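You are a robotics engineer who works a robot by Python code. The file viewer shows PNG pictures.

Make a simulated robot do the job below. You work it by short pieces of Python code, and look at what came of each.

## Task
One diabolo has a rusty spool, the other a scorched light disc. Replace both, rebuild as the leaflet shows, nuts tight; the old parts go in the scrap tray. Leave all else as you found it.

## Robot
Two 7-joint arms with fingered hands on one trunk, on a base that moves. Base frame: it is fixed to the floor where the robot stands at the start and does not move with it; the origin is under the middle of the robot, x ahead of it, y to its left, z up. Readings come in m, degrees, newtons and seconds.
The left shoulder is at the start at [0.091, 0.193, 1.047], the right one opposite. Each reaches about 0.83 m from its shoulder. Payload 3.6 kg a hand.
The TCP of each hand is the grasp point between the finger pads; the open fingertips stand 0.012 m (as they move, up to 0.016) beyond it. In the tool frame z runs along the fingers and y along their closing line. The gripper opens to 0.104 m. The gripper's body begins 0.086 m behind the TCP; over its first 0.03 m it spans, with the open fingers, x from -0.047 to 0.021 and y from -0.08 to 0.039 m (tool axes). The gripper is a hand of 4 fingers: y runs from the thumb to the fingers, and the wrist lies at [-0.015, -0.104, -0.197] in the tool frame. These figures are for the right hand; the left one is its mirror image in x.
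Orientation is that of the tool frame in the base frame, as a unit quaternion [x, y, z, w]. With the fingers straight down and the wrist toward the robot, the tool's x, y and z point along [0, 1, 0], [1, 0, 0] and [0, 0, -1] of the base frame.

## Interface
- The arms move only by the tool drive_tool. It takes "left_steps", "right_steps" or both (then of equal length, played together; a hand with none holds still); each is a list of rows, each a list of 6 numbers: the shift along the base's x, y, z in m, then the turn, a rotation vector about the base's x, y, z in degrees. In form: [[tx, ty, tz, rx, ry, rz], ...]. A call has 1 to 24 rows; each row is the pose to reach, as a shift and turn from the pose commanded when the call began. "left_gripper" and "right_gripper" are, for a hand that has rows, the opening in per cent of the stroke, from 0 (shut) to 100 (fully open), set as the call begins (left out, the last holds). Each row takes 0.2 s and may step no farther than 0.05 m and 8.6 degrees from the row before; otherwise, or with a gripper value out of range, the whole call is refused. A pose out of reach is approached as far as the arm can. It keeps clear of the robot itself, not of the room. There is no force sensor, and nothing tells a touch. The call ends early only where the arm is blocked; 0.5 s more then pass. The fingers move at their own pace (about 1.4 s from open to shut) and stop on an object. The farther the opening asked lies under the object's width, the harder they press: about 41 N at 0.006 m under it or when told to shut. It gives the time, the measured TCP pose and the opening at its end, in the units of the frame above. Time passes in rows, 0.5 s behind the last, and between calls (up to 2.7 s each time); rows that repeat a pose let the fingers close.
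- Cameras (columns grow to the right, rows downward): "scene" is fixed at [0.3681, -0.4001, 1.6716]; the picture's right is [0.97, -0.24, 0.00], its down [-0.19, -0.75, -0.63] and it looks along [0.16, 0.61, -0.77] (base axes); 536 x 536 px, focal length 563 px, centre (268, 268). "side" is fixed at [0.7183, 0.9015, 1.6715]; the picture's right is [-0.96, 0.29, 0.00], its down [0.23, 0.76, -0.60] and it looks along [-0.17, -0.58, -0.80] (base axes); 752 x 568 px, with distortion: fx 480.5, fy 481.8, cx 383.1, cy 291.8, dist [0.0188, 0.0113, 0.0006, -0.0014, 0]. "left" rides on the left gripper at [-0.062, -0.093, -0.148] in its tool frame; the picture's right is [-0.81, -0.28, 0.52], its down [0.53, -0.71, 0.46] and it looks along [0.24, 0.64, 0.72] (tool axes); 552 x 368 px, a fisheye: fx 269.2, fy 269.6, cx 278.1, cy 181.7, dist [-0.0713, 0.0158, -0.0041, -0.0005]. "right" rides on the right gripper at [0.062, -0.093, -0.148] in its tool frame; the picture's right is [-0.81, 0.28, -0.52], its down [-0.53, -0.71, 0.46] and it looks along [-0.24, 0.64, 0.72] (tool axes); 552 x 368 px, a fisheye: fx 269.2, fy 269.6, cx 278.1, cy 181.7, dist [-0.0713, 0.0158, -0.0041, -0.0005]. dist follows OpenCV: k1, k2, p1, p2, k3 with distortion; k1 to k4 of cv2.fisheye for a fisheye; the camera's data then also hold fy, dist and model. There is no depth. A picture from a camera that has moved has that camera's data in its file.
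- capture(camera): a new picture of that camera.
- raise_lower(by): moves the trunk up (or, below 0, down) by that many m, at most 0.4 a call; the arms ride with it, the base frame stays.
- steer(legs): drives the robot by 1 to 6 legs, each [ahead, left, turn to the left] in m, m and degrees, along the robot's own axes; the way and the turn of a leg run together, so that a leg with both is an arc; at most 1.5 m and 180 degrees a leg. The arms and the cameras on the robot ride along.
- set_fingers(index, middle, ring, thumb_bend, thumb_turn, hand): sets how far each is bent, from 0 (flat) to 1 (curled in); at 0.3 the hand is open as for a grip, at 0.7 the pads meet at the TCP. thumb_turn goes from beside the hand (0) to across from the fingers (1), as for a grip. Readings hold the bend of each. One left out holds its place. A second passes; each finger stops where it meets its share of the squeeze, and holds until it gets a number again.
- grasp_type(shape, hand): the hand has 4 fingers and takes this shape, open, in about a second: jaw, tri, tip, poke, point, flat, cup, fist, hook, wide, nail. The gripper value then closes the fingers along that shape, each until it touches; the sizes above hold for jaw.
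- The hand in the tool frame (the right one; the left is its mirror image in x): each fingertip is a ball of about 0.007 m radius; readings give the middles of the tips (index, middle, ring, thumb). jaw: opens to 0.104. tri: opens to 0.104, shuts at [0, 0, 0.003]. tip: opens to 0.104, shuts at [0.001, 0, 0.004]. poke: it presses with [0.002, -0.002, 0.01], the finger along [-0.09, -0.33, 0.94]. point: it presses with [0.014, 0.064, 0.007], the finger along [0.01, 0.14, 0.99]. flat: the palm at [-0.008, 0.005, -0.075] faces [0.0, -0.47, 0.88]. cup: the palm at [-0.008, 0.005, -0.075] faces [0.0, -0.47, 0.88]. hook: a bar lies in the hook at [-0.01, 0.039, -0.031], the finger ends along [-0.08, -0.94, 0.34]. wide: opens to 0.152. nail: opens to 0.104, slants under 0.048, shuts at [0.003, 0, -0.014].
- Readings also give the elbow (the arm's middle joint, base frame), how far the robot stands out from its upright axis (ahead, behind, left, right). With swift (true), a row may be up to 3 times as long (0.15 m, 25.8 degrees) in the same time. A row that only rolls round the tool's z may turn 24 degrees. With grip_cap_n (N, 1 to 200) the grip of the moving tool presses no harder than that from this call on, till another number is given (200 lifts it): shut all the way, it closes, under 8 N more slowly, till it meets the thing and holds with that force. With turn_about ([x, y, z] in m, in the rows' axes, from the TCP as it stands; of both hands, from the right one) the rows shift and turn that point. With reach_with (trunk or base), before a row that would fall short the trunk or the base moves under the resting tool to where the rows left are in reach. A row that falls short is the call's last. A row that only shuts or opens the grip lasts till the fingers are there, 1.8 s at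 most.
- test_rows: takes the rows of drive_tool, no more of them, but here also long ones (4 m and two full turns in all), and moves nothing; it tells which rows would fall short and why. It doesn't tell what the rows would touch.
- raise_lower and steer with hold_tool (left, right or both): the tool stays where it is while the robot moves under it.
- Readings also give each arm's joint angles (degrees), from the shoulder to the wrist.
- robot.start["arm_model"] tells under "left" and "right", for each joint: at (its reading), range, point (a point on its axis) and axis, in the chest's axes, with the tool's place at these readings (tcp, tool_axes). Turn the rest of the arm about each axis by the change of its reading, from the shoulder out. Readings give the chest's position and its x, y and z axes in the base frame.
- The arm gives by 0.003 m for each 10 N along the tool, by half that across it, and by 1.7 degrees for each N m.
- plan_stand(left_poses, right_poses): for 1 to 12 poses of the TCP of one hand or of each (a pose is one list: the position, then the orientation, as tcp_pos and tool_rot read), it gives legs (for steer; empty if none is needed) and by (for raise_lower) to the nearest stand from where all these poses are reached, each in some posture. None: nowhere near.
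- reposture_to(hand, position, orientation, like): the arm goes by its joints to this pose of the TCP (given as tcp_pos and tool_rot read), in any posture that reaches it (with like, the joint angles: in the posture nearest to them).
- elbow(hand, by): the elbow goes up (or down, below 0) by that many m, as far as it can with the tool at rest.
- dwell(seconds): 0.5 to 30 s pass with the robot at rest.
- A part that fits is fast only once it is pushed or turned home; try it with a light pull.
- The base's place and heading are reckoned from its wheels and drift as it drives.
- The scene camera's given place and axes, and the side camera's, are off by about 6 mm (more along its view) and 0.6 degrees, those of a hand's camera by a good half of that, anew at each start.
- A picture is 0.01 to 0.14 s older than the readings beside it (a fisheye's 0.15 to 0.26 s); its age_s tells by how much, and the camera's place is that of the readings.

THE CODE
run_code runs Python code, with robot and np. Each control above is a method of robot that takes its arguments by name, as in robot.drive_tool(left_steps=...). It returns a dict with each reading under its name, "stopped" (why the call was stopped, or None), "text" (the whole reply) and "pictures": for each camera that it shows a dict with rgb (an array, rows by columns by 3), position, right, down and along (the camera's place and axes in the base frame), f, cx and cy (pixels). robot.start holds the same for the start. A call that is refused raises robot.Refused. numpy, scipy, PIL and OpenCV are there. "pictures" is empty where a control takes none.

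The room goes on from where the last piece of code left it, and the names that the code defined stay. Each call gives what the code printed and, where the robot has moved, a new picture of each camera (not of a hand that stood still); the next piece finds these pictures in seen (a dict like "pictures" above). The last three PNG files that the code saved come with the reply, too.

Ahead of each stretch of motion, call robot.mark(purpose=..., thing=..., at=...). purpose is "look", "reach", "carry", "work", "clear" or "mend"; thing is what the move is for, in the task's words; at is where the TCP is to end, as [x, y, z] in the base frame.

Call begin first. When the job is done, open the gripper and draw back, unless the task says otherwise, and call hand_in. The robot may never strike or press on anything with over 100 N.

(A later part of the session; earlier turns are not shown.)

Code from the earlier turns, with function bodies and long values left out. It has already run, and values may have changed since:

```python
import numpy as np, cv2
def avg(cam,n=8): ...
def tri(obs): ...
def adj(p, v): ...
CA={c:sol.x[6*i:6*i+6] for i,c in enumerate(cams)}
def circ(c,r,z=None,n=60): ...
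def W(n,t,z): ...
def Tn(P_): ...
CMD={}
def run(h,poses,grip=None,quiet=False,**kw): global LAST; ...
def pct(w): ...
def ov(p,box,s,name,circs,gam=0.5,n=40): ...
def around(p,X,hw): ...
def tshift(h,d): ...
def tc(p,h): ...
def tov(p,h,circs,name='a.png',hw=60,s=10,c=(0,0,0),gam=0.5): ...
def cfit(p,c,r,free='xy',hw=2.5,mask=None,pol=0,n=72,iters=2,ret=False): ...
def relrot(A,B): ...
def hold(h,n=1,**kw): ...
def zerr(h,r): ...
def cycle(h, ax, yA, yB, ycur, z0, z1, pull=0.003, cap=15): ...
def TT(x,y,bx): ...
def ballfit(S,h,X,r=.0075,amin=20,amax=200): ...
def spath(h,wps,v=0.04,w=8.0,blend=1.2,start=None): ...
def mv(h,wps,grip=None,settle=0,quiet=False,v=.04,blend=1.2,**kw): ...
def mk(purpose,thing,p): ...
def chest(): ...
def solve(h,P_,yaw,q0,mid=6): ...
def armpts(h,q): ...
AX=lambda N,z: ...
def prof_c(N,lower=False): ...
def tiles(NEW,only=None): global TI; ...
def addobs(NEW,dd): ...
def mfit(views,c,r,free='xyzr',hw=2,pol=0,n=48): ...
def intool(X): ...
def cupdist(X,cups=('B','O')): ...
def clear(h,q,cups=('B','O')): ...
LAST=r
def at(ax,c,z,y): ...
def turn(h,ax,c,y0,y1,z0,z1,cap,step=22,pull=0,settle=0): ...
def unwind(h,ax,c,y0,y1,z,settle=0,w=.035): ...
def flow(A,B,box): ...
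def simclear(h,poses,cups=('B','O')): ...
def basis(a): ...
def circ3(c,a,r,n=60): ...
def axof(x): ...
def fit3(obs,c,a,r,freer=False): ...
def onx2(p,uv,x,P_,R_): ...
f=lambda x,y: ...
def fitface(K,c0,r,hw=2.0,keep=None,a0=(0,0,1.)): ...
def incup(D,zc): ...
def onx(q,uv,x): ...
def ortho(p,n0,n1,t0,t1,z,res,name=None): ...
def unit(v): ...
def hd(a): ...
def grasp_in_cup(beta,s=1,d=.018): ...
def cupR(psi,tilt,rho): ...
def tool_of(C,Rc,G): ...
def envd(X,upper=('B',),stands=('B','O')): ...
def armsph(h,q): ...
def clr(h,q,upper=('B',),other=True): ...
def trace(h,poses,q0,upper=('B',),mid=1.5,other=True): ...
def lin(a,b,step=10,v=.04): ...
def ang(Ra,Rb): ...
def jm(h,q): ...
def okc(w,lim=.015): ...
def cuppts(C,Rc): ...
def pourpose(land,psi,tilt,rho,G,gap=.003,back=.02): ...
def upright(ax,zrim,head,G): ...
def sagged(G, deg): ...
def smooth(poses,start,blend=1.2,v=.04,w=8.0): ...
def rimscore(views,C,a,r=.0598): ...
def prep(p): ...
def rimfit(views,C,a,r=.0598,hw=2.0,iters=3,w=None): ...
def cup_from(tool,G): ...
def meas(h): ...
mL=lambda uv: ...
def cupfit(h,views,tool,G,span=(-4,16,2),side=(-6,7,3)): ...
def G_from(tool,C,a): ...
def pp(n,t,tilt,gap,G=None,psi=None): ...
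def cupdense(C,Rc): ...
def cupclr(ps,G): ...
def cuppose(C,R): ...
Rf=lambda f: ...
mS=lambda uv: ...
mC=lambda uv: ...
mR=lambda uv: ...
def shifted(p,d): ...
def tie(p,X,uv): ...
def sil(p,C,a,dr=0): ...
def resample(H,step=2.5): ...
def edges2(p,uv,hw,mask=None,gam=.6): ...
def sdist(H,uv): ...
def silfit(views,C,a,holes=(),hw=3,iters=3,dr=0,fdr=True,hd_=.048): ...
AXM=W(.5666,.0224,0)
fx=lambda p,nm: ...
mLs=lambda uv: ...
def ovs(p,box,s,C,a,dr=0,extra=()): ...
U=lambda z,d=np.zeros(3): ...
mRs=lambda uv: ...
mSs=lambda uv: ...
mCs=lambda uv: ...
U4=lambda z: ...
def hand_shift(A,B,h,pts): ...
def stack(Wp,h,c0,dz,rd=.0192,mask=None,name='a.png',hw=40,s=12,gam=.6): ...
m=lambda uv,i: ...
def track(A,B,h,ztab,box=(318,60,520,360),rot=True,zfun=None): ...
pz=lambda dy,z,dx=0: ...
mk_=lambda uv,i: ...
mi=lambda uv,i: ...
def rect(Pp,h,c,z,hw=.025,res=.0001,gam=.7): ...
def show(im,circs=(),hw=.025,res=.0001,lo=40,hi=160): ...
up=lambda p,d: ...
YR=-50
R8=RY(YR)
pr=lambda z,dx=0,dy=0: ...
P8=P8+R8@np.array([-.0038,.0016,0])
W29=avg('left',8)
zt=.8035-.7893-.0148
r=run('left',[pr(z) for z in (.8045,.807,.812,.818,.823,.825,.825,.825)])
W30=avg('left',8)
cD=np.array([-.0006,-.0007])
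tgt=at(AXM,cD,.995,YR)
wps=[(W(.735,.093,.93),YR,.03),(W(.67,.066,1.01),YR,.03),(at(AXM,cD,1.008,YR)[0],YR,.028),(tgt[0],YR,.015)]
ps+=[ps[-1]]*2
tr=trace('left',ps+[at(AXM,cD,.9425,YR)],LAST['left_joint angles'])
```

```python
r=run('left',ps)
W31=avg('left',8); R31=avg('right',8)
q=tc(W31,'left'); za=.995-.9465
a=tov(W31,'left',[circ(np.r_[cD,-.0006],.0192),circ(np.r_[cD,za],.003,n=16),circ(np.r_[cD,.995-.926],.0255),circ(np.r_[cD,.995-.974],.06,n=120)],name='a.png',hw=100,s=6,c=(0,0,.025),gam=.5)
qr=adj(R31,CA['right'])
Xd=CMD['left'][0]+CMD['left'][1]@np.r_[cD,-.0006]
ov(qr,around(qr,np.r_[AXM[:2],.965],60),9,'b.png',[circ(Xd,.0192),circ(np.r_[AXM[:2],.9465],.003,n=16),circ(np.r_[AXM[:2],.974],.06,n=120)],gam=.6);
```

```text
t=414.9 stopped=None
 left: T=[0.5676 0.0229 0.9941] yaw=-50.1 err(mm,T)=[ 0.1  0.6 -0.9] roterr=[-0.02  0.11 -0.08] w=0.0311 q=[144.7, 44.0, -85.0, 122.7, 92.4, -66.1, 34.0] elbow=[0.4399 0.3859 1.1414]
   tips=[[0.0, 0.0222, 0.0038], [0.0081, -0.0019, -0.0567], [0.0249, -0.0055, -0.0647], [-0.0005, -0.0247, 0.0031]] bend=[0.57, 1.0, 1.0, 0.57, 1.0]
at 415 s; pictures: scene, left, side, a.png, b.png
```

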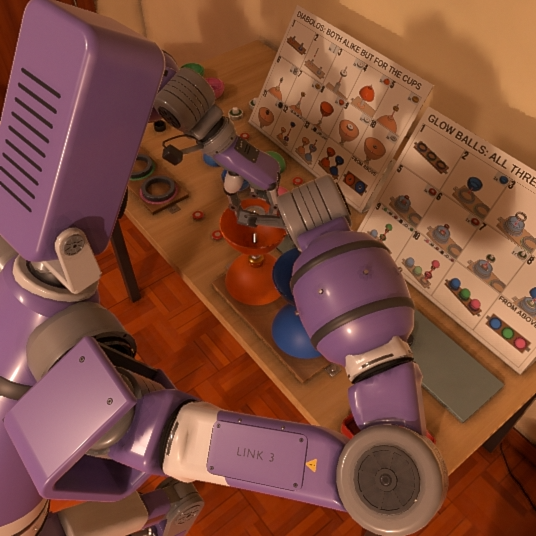

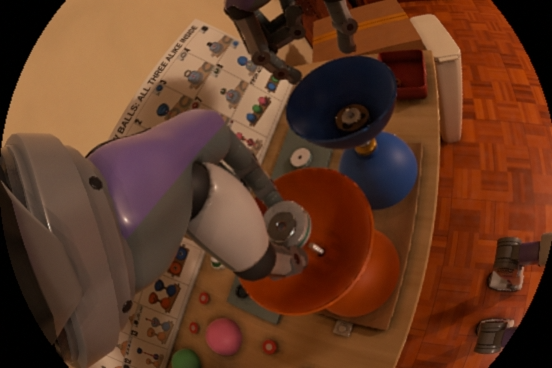

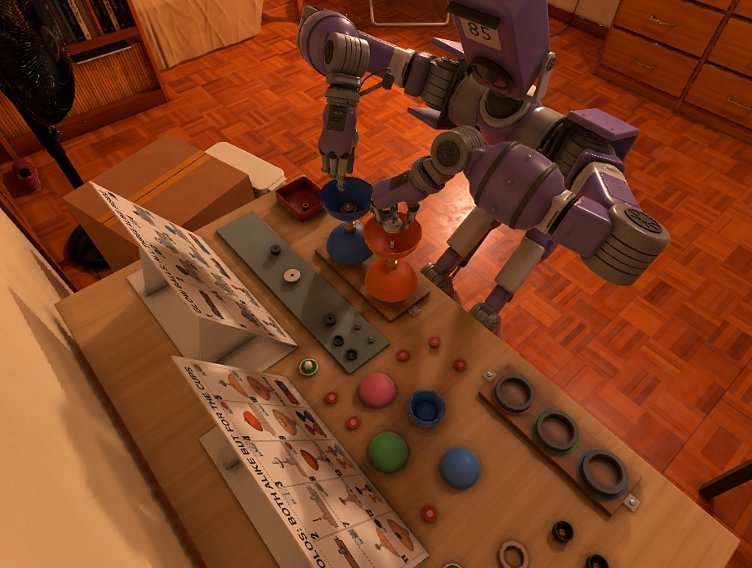

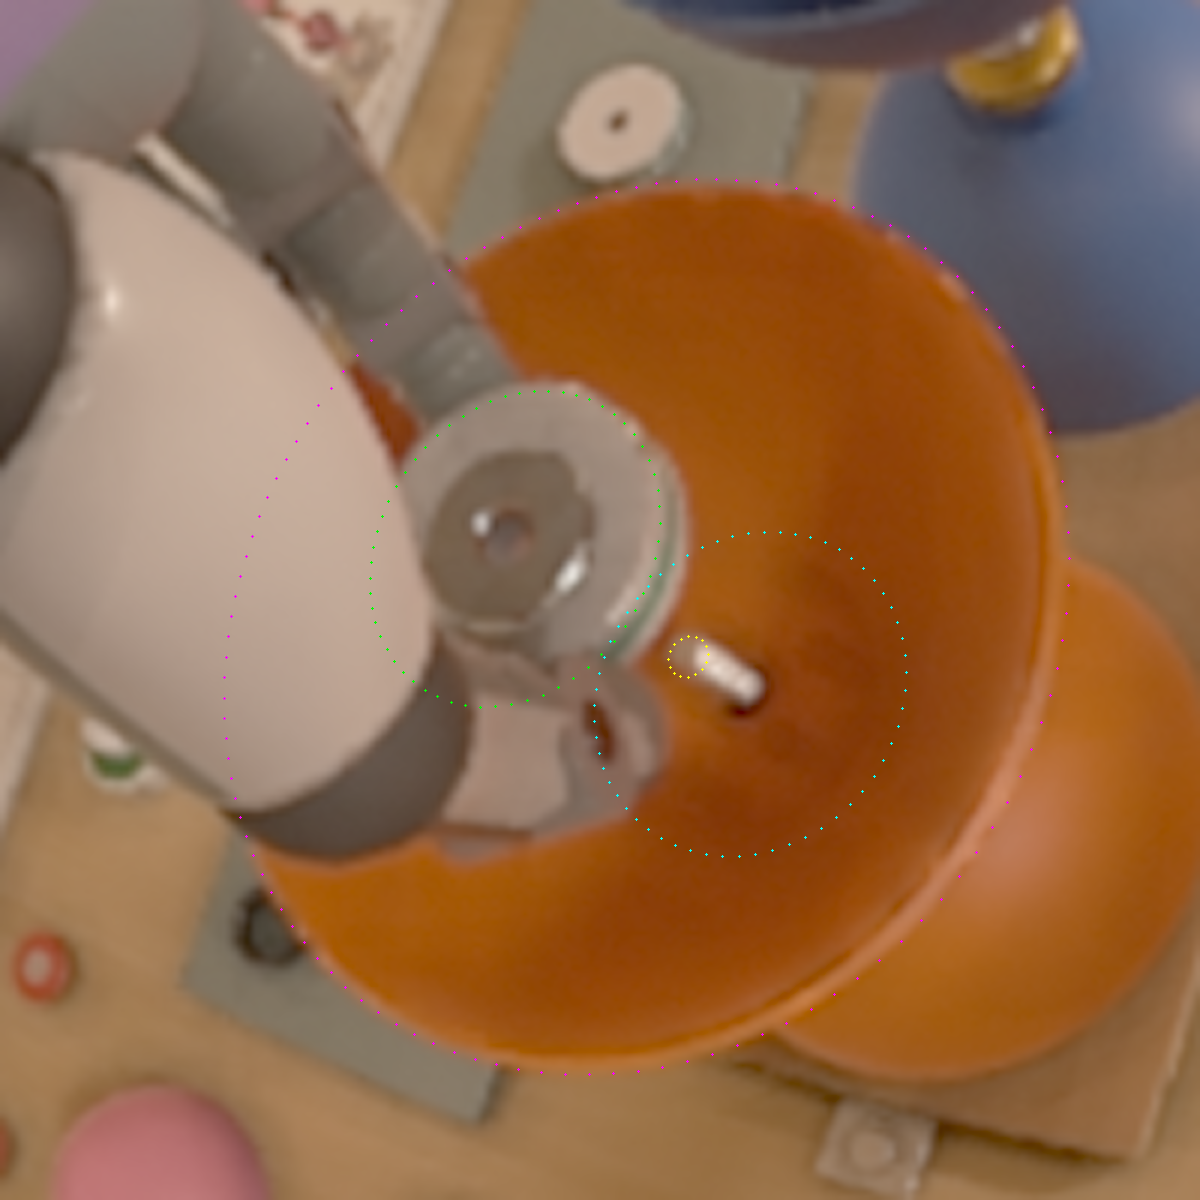

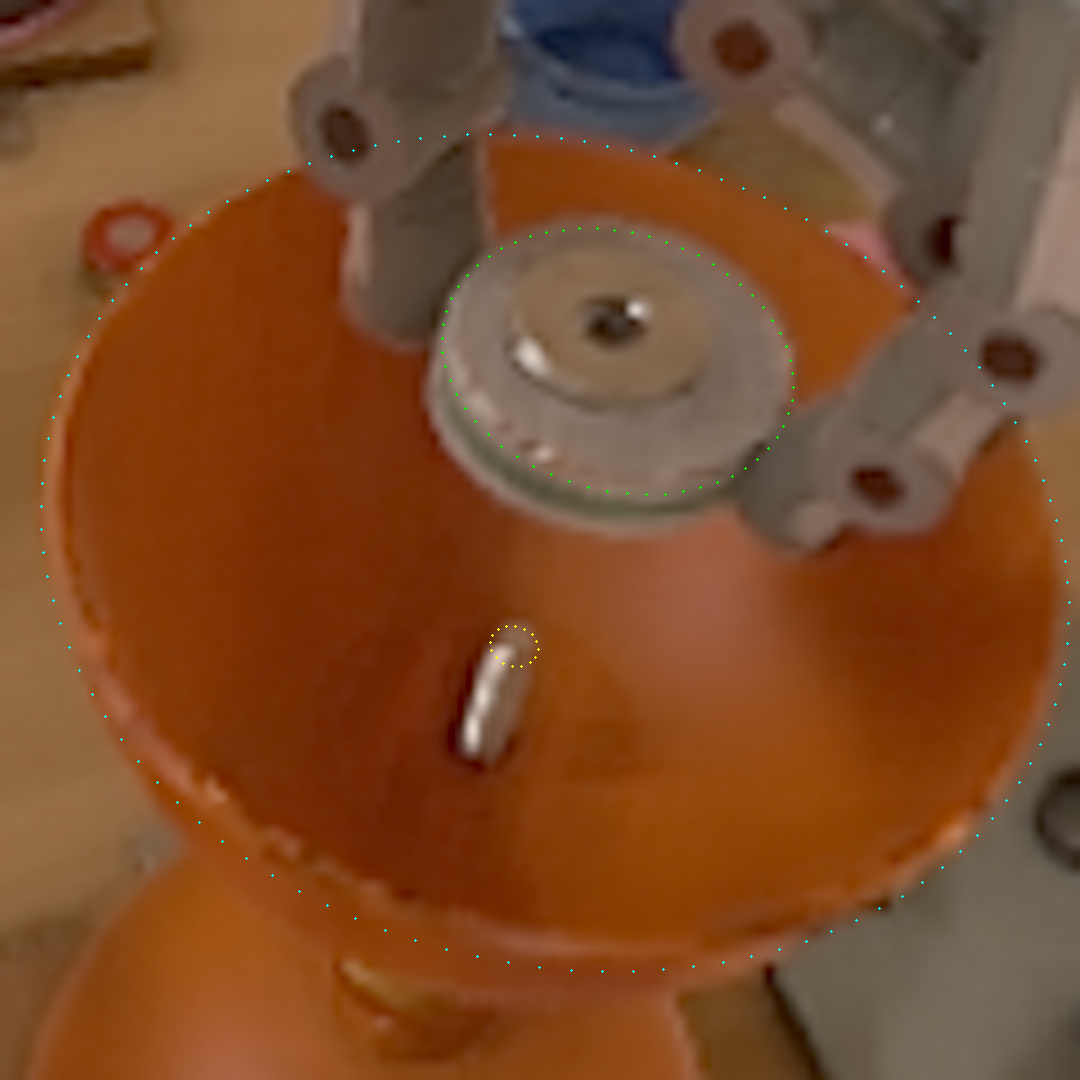

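```python
pl=adj(W31,CA['left']); 
bl=around(tc(W31,'left'),(0,0,.025),100); br=around(qr,np.r_[AXM[:2],.965],60)
uv=lambda b,s,x,y:np.array([b[0]+(x+.5)/s-.5,b[1]+(y+.5)/s-.5])
pt,Rt=meas('left')
# axle
for nm,(a_,b_) in {'axtop':((690,657),(514,648)),'axbase':((745,693),(481,748)),'whole':((507,537),(612,323))}.items():
    X=tri([(pl,uv(bl,6,*a_)),(qr,uv(br,9,*b_))]); print(nm,X if not isinstance(X,tuple) else (Tn(X[0]),Rt.T@(X[0]-pt),X[1:]))
xd,xw=stack(W31,'left',(0,0.0),-.0008,mask=lambda uv,i:uv[0]>268 and uv[1]<243,name='a.png',hw=50,s=10)
xr,e,n_=cfit(qr,np.r_[Xd[:2],.9957],.0192,'xy',hw=3,pol=0); print(Tn(xr[:3]),e,n_)
xr2,e,n_=cfit(qr,np.r_[Xd[:2],.9973],.0112,'xy',hw=3,pol=0); print(Tn(xr2[:3]),e,n_)
ov(qr,around(qr,np.r_[AXM[:2],.975],40),14,'b.png',[circ(xr[:3],.0192),circ(xr2[:3],.0112),circ(np.r_[xr[:2],.9465],.003,n=16),circ(np.r_[xr[:2],.9867],.0192)],gam=.6);
```

```text
axtop (array([0.5669, 0.024 , 0.943 ]), array([ 0.0002, -0.0013,  0.0511]), ([array([-1.4, -0.3]), array([-1. ,  0.6])],))
axbase (array([0.567 , 0.0242, 0.9223]), array([ 0.0005, -0.0014,  0.0718]), ([array([-1.3, -0.3]), array([-0.9,  0.5])],))
whole (array([0.5645, 0.0243, 0.9975]), array([-0.0015, -0.0031, -0.0034]), ([array([-2.1, -0.5]), array([-1.3,  0.9])],))
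disc [-0.0015  0.0001 -0.0008  0.0192] 0.2 33 washer [-0.0014 -0.001  -0.0024  0.0112] 0.142 56 offset mm [ 0.08 -1.09]
[0.5673 0.0242 0.9957] 0.194 59
[0.566  0.025  0.9973] 0.393 69
at 415 s; pictures: a.png, b.png
```

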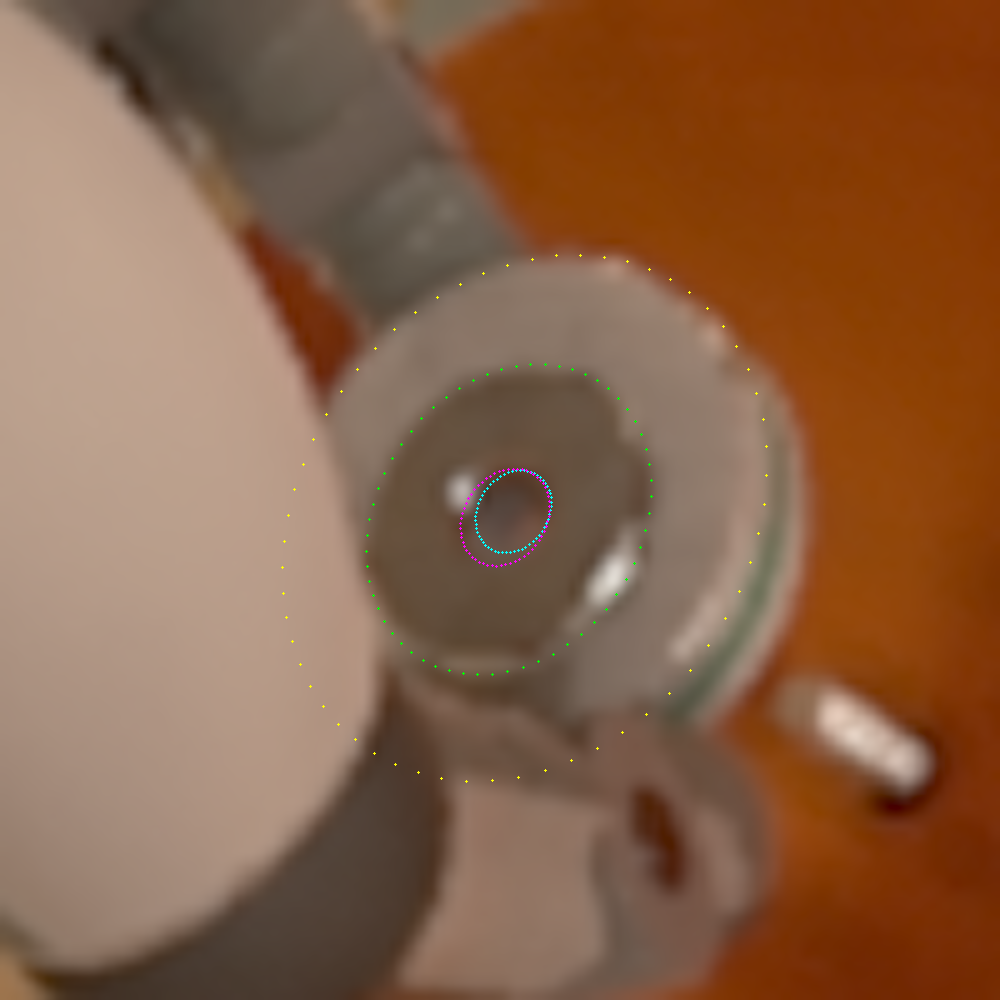

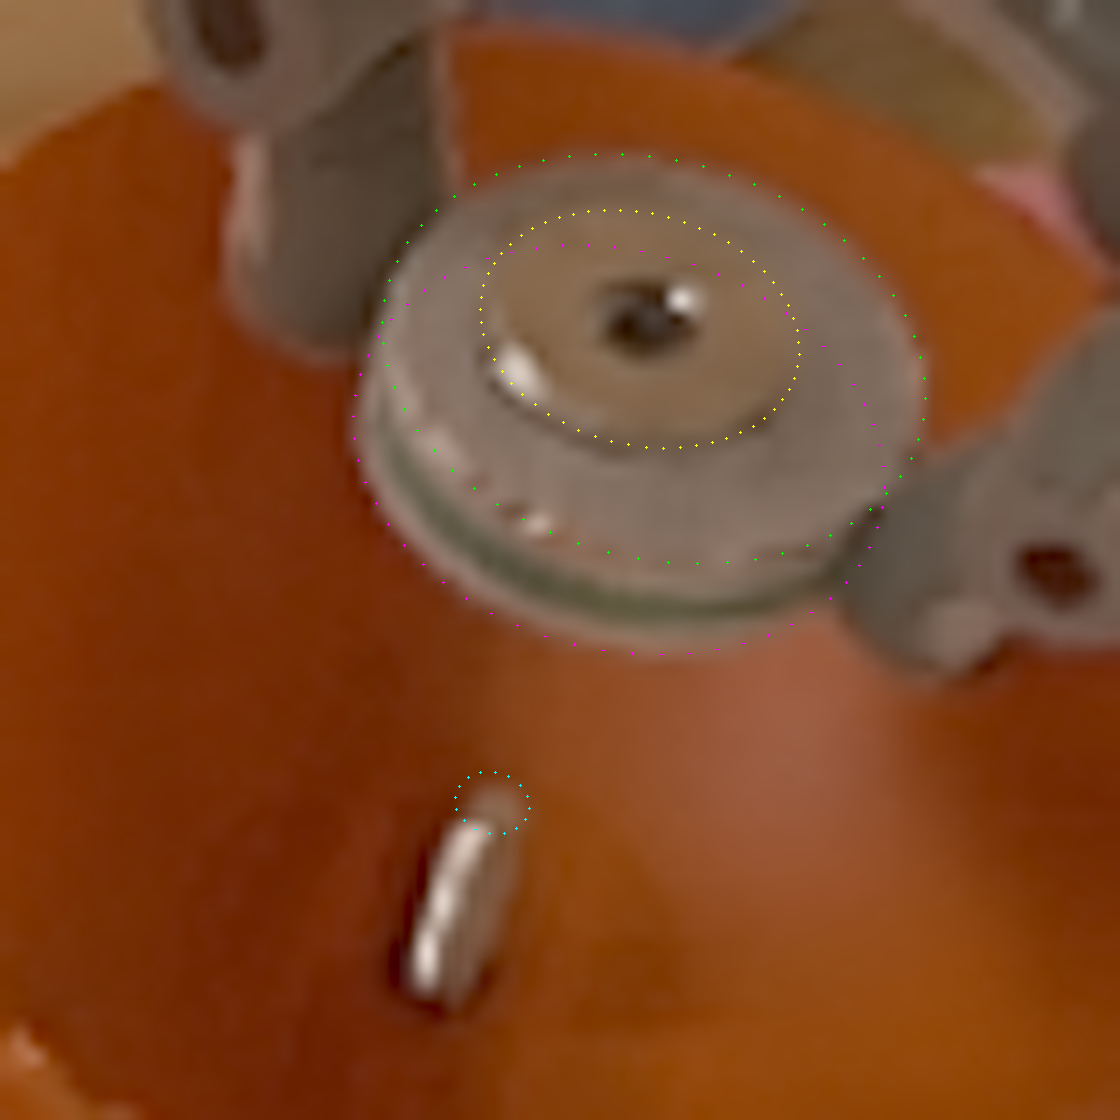

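```python
P9=tshift('left',(.0007,0,0)); P9[2]=0
pa=lambda z,dx=0,dy=0:(P9+[0,0,z]+R8@np.array([dx,dy,0]),R8)
r=run('left',[pa(z) for z in (.991,.982,.972,.964,.9595,.958,.958,.958)])
def viewR(name,zd,x0=None,s=14,hw=40):
    Rp=avg('right',8); qr=adj(Rp,CA['right'])
    x0=xr[:2] if x0 is None else x0
    x,e,n_=cfit(qr,np.r_[x0,zd],.0192,'xy',hw=3,pol=0); 
    x2,e2,n2=cfit(qr,np.r_[x0,zd+.0016],.0112,'xy',hw=3,pol=0)
    xc,e3,n3=cfit(qr,np.r_[AXM[:2],.974],.0595,'xy',hw=3,pol=0,n=120)
    print('disc',Tn(x[:3]),e,'washer',Tn(x2[:3]),e2,'rim',Tn(xc[:3]),e3)
    ov(qr,around(qr,np.r_[AXM[:2],.95],hw),s,name,[circ(x[:3],.0192),circ(x2[:3],.0112),circ(np.r_[x[:2],.926],.003,n=16),circ(np.r_[x[:2],zd-.009],.0192)],gam=.6)
    return Rp,x
xc,e3,n3=cfit(qr,np.r_[AXM[:2],.974],.0595,'xy',hw=3,pol=0,n=120); print('rim before',Tn(xc[:3]))
R32,x32=viewR('b.png',.9587)
W32=avg('left',8)
for Wp,z in ((W31,.995),(W32,.958)):
    print(cfit(tc(Wp,'left'),np.r_[0,0,z-.974],.0595,'xy',hw=3,mask=lambda uv,i:uv[0]>290 or uv[1]>300,n=120),cfit(tc(Wp,'left'),np.r_[0,0,z-.974],.0595,'xyz',hw=3,mask=lambda uv,i:uv[0]>290 or uv[1]>300,n=120))
xd,xw=stack(W32,'left',(0,0.0),-.0008,mask=lambda uv,i:uv[0]>268 and uv[1]<243,name='a.png',hw=50,s=10)
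```

```text
t=416.6 stopped=None
 left: T=[0.5664 0.0239 0.9565] yaw=-50.1 err(mm,T)=[-1.6  1.2 -1.5] roterr=[-0.02  0.11 -0.08] w=0.031 q=[140.6, 45.0, -87.2, 125.9, 86.3, -63.6, 36.2] elbow=[0.4451 0.3923 1.1259]
   tips=[[0.0, 0.0222, 0.0038], [0.0081, -0.0019, -0.0567], [0.0249, -0.0055, -0.0647], [-0.0005, -0.0247, 0.0031]] bend=[0.57, 1.0, 1.0, 0.57, 1.0]
rim before [0.5682 0.0231 0.974 ]
disc [0.5663 0.0246 0.9587] 0.24 washer [0.5651 0.0257 0.9603] 0.27 rim [0.5684 0.0232 0.974 ] 0.585
(array([0.0005, 0.0011, 0.021 , 0.0595]), 0.122, 59) (array([0.0008, 0.0016, 0.023 , 0.0595]), 0.173, 62)
(array([-0.0003, -0.001 , -0.016 ,  0.0595]), 0.142, 39) (array([-0.0003,  0.0007, -0.014 ,  0.0595]), 0.178, 59)
disc [-0.0008  0.0001 -0.0008  0.0192] 0.113 34 washer [-0.0003 -0.0002 -0.0024  0.0112] 0.522 52 offset mm [ 0.47 -0.29]
at 417 s; pictures: scene, left, side, b.png, a.png
```

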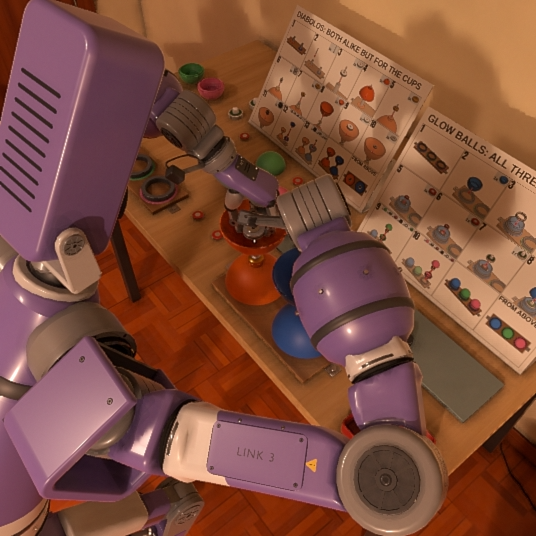

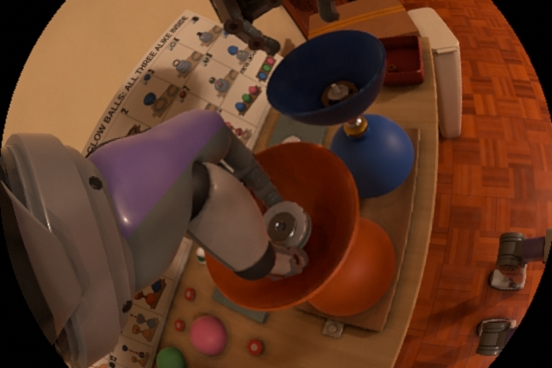

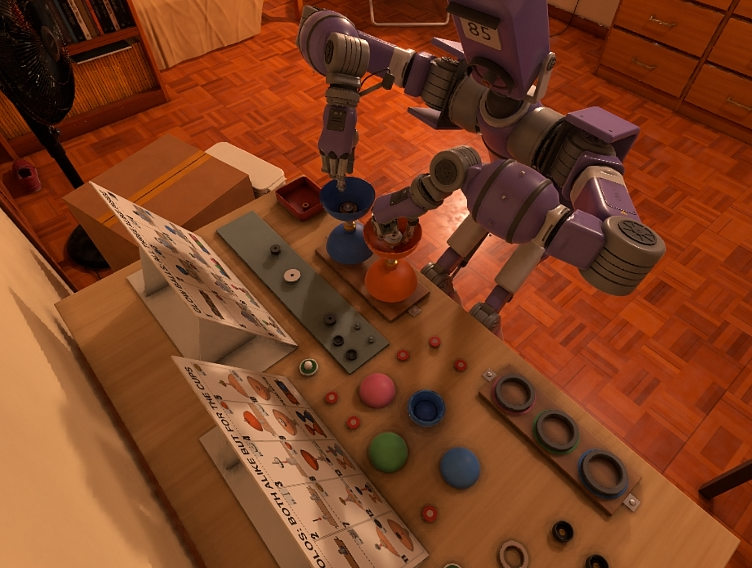

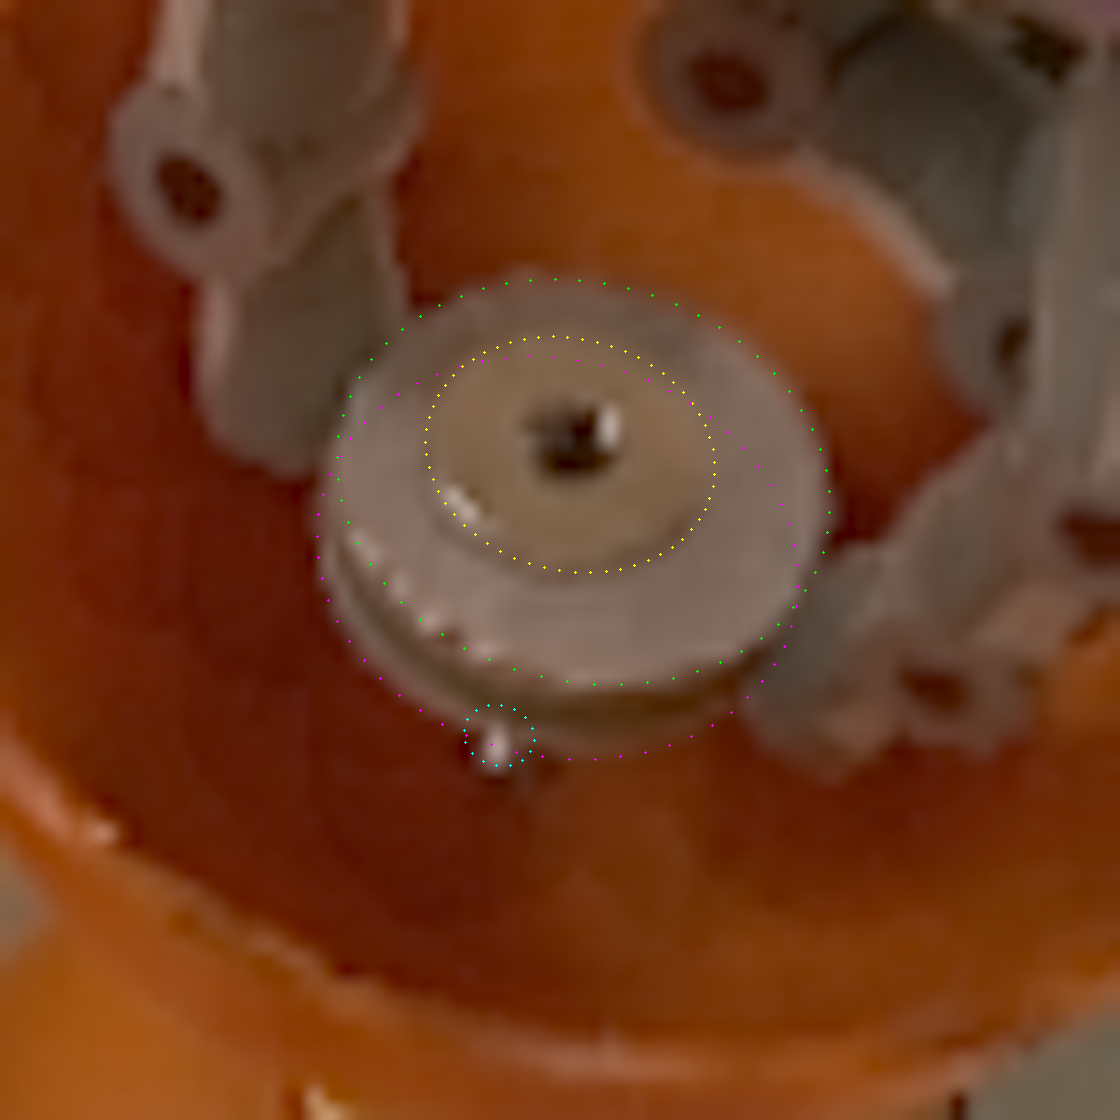

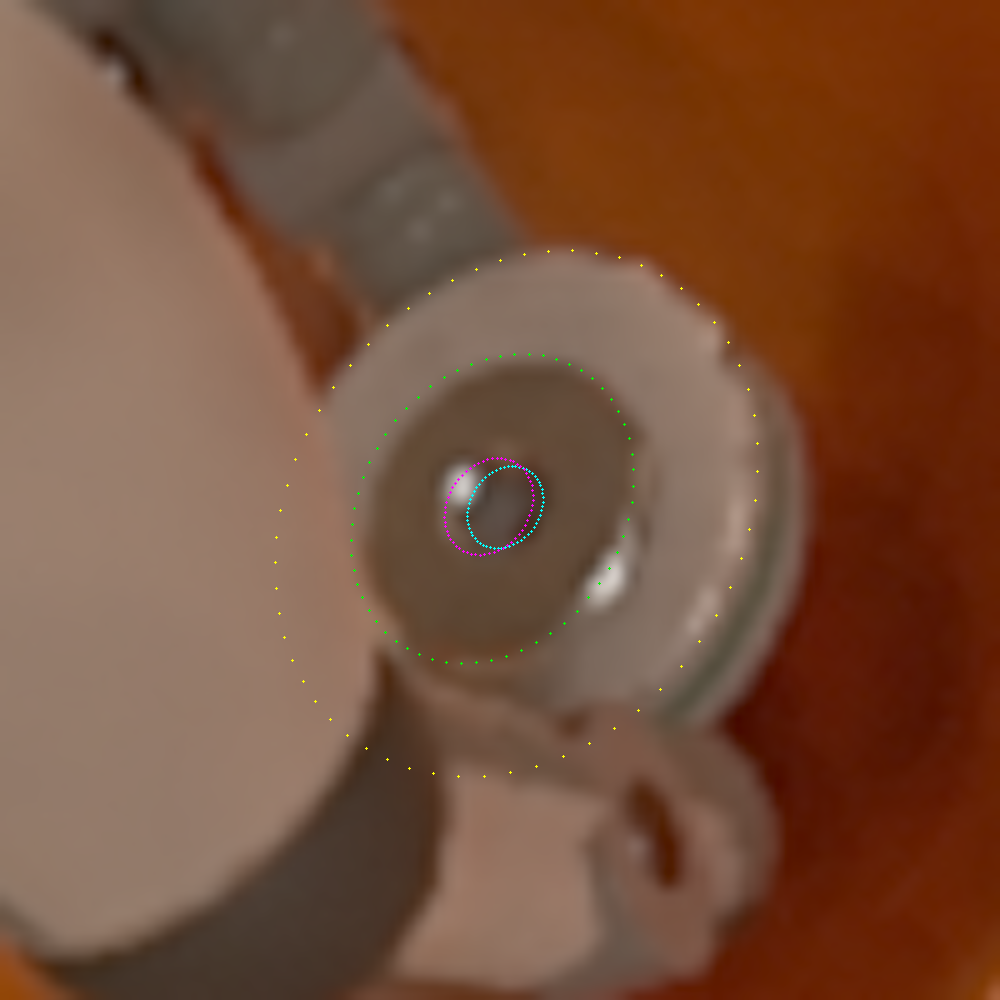

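```python
P9=P9+W(.0015,-.0004,0)
r=run('left',[pa(z) for z in (.958,.957,.955,.953,.951,.9495,.9495,.9495)])
print(zerr('left',r))
R33,x33=viewR('b.png',.9502)
W33=avg('left',8)
xd,xw=stack(W33,'left',(0,0.0),-.0008,mask=lambda uv,i:uv[0]>268 and uv[1]<243,name='a.png',hw=50,s=10)
```

```text
t=418.3 stopped=None
 left: T=[0.5698 0.0241 0.9482] yaw=-50.1 err(mm,T)=[ 0.3  1.8 -1.3] roterr=[-0.02  0.11 -0.08] w=0.031 q=[139.3, 44.9, -87.8, 126.0, 84.6, -62.9, 36.5] elbow=[0.4503 0.3931 1.1161]
   tips=[[0.0, 0.0222, 0.0038], [0.0081, -0.0019, -0.0567], [0.0249, -0.0055, -0.0647], [-0.0005, -0.0247, 0.0031]] bend=[0.57, 1.0, 1.0, 0.57, 1.0]
(np.float64(-1.3), np.float64(-0.1))
disc [0.5673 0.0238 0.9502] 0.224 washer [0.5656 0.0244 0.9518] 0.363 rim [0.5664 0.0238 0.974 ] 0.601
disc [-0.0008  0.0001 -0.0008  0.0192] 0.121 34 washer [-0.0011 -0.0013 -0.0024  0.0112] 0.115 52 offset mm [-0.32 -1.34]
at 418 s; pictures: scene, left, side, b.png, a.png
```

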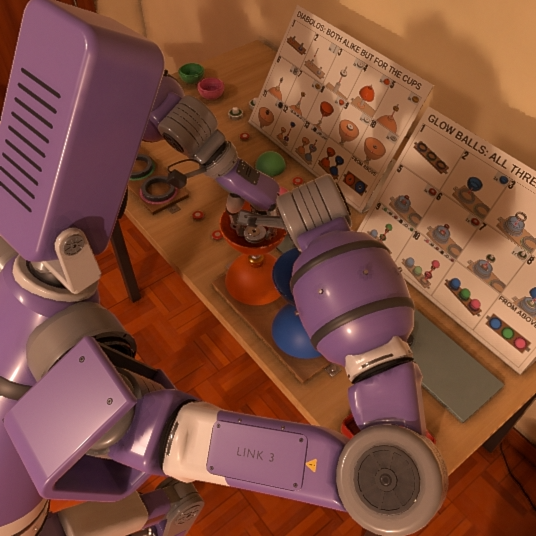

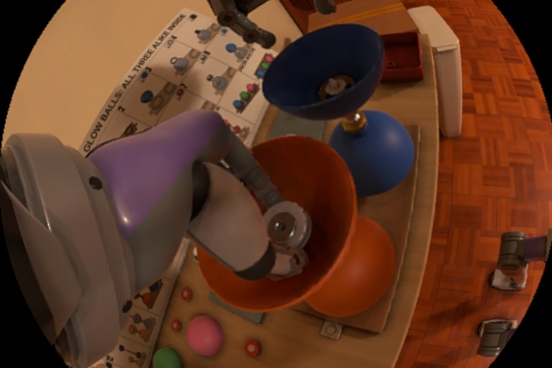

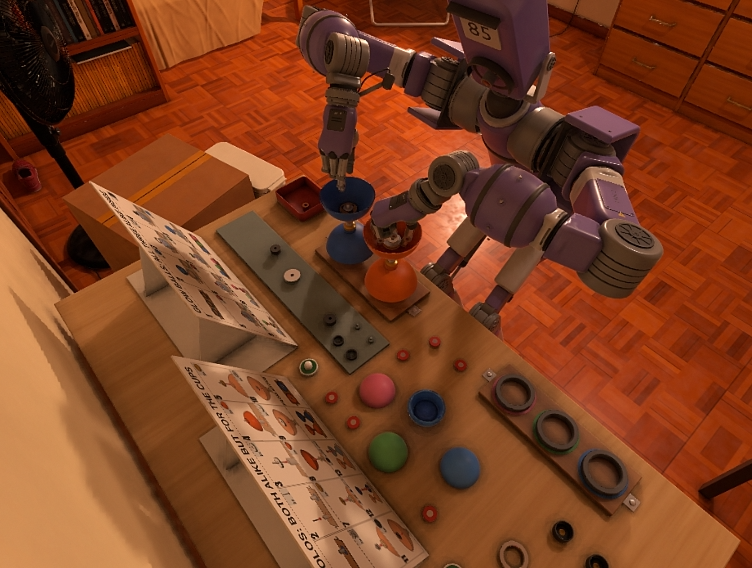

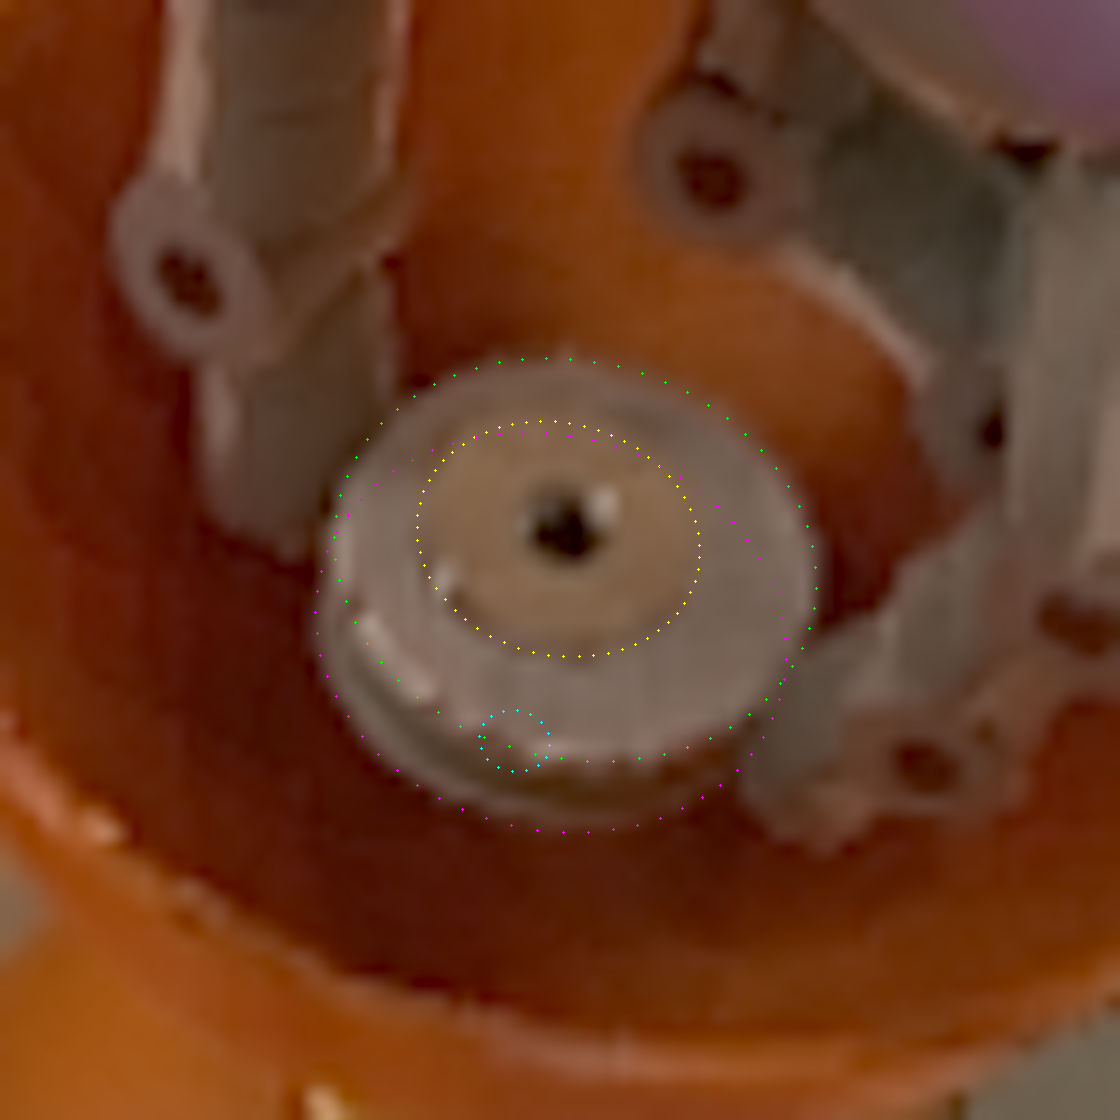

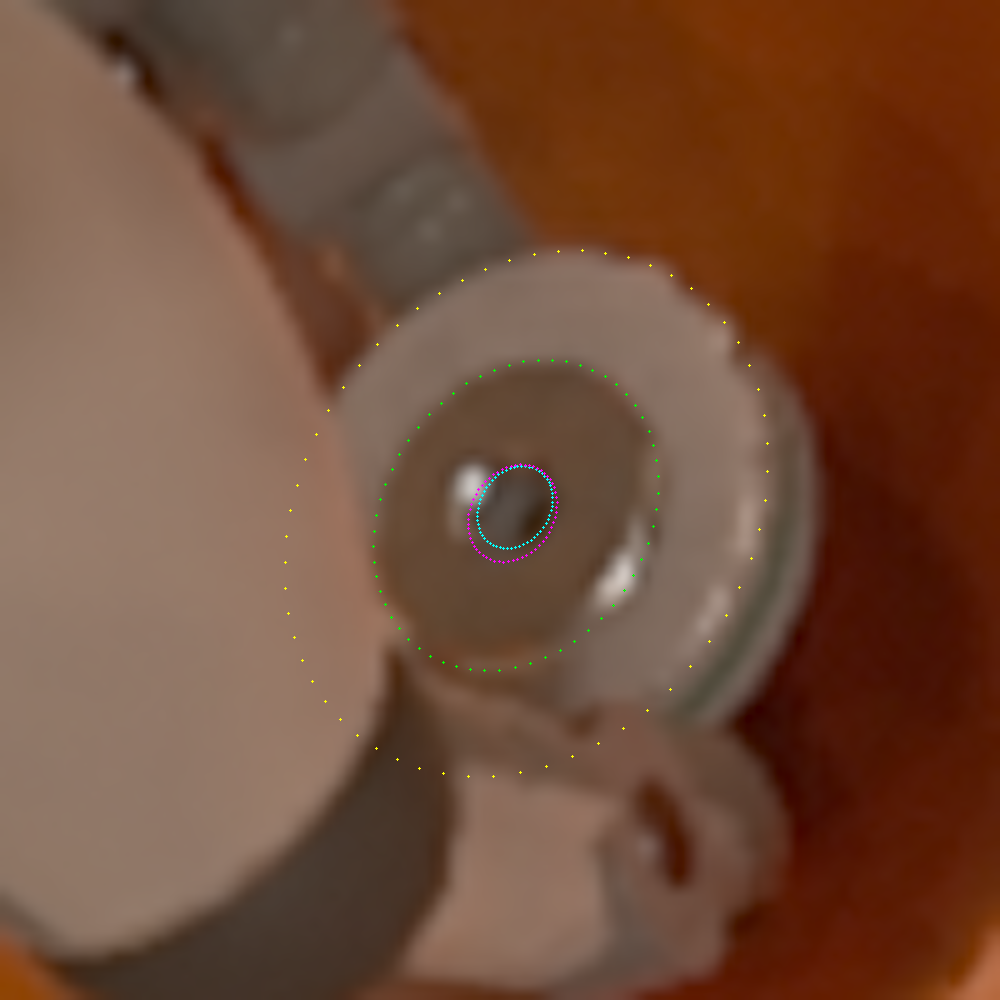

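```python
r=run('left',[pa(z) for z in (.948,.9462,.9445,.943,.942,.942,.942)])
print(zerr('left',r))
R34,x34=viewR('b.png',.9427)
W34=avg('left',8)
xd,xw=stack(W34,'left',(0,0.0),-.0008,mask=lambda uv,i:uv[0]>268 and uv[1]<243,name='a.png',hw=50,s=10)
```

```text
t=419.8 stopped=None
 left: T=[0.5695 0.022  0.9429] yaw=-50.2 err(mm,T)=[-0.1 -0.3  0.9] roterr=[ 0.    0.   -0.18] w=0.031 q=[138.5, 44.9, -88.2, 126.6, 83.3, -62.5, 37.1] elbow=[0.4469 0.3928 1.1154]
   tips=[[0.0, 0.0222, 0.0038], [0.0081, -0.0019, -0.0567], [0.0249, -0.0055, -0.0647], [-0.0005, -0.0247, 0.0031]] bend=[0.57, 1.0, 1.0, 0.57, 1.0]
(np.float64(0.9), np.float64(0.6))
disc [0.5673 0.0226 0.9427] 0.247 washer [0.5669 0.0235 0.9443] 0.26 rim [0.5663 0.0245 0.974 ] 0.439
disc [-0.0006  0.0001 -0.0008  0.0192] 0.139 34 washer [-0.0003 -0.0004 -0.0024  0.0112] 0.206 51 offset mm [ 0.31 -0.51]
at 420 s; pictures: scene, left, side, b.png, a.png
```

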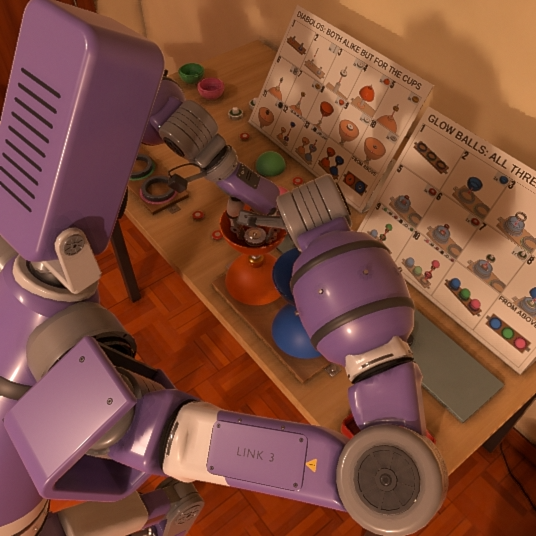

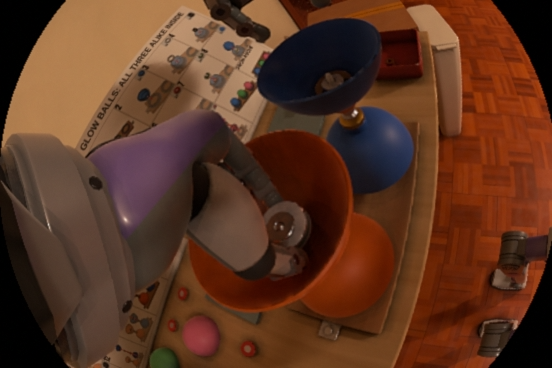

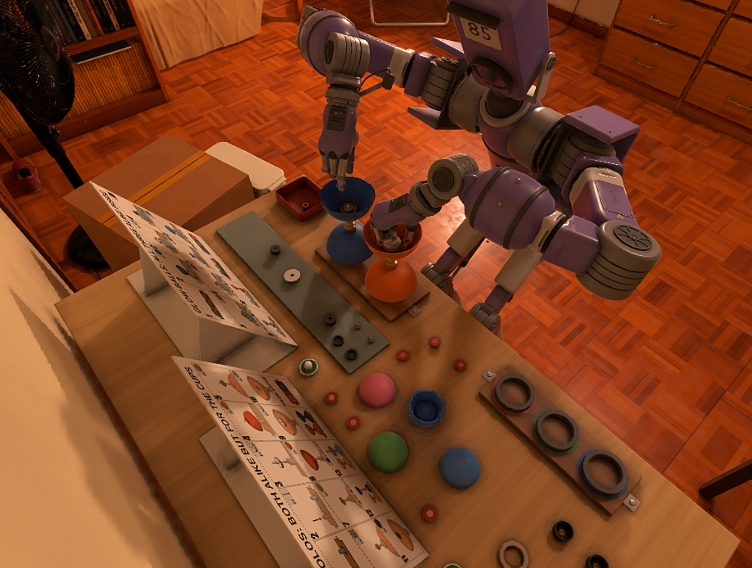

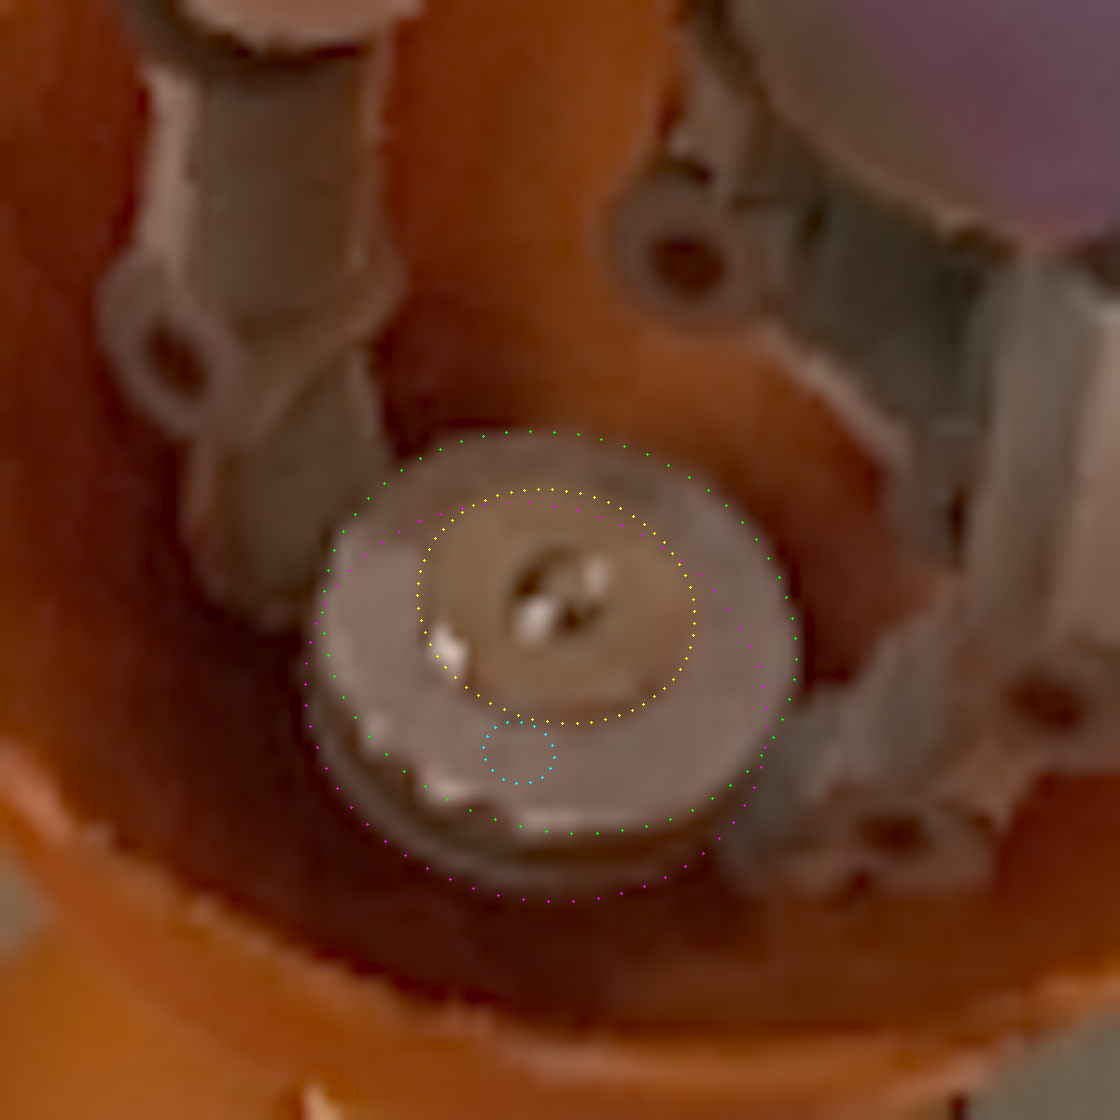

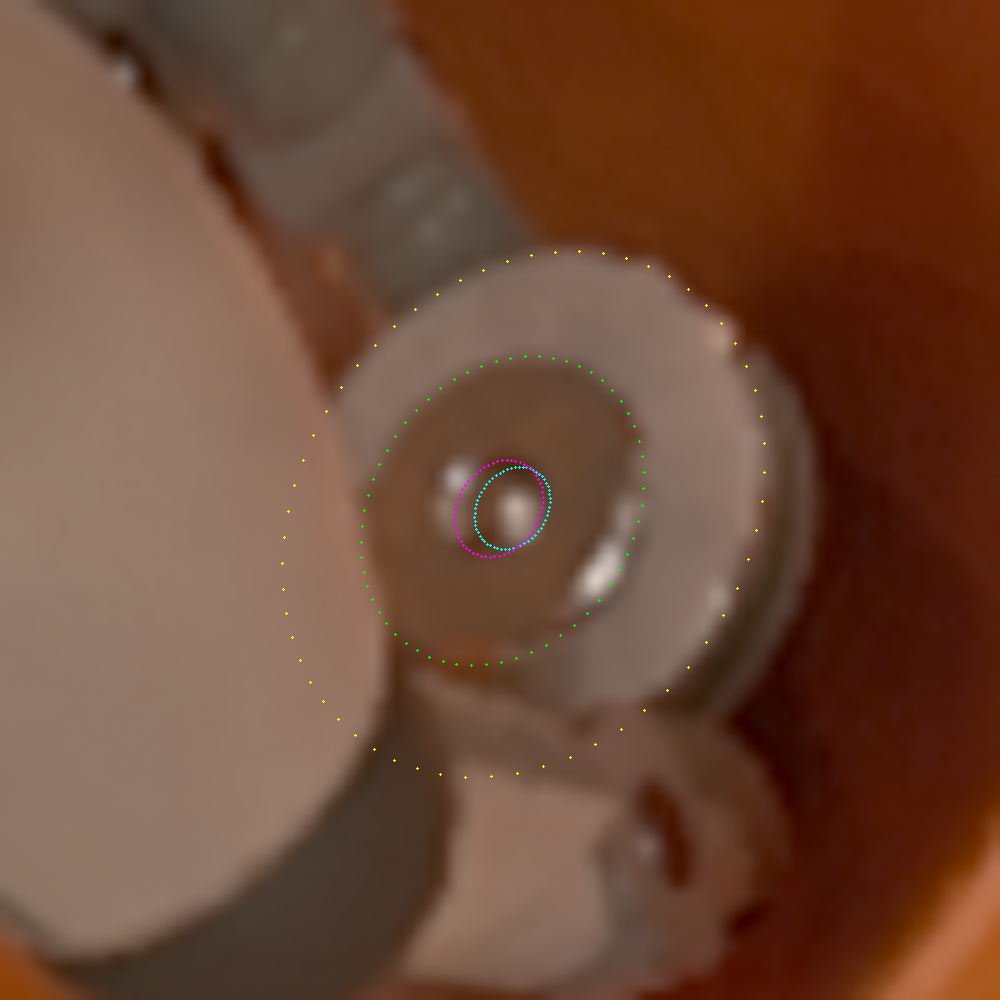

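```python
mk('clear','light disc',pa(1.0)[0])
r=run('left',[pa(z) for z in (.942,.942,.9425,.9435,.948,.962,.98,.995,1.0,1.0,1.0)],grip=pct(.041))
W35=avg('left',8)
R35,x35=viewR('b.png',.935)
xd,xw=stack(W35,'left',(0,0.0),1.0-.935,mask=None,name='a.png',hw=40,s=12)
```

```text
t=423.1 stopped=None
 left: T=[0.5681 0.0236 1.0003] yaw=-50.1 err(mm,T)=[-1.5  1.3  0.3] roterr=[-0.13  0.1  -0.08] w=0.0396 q=[145.2, 43.9, -84.1, 122.1, 93.6, -67.0, 33.6] elbow=[0.4406 0.3869 1.1419]
   tips=[[0.0006, 0.0274, 0.0043], [0.0082, -0.0046, -0.0472], [0.0253, -0.0065, -0.0543], [0.0001, -0.0283, 0.0036]] bend=[0.54, 0.93, 0.95, 0.55, 1.0]
disc [0.5666 0.0227 0.935 ] 0.25 washer [0.5671 0.022  0.9366] 0.292 rim [0.5666 0.0232 0.974 ] 0.389
disc [-0.0007  0.0002  0.065   0.0192] 0.127 63 washer [-0.0007  0.0008  0.0634  0.0112] 0.234 68 offset mm [0.05 0.63]
at 423 s; pictures: scene, left, side, b.png, a.png
```

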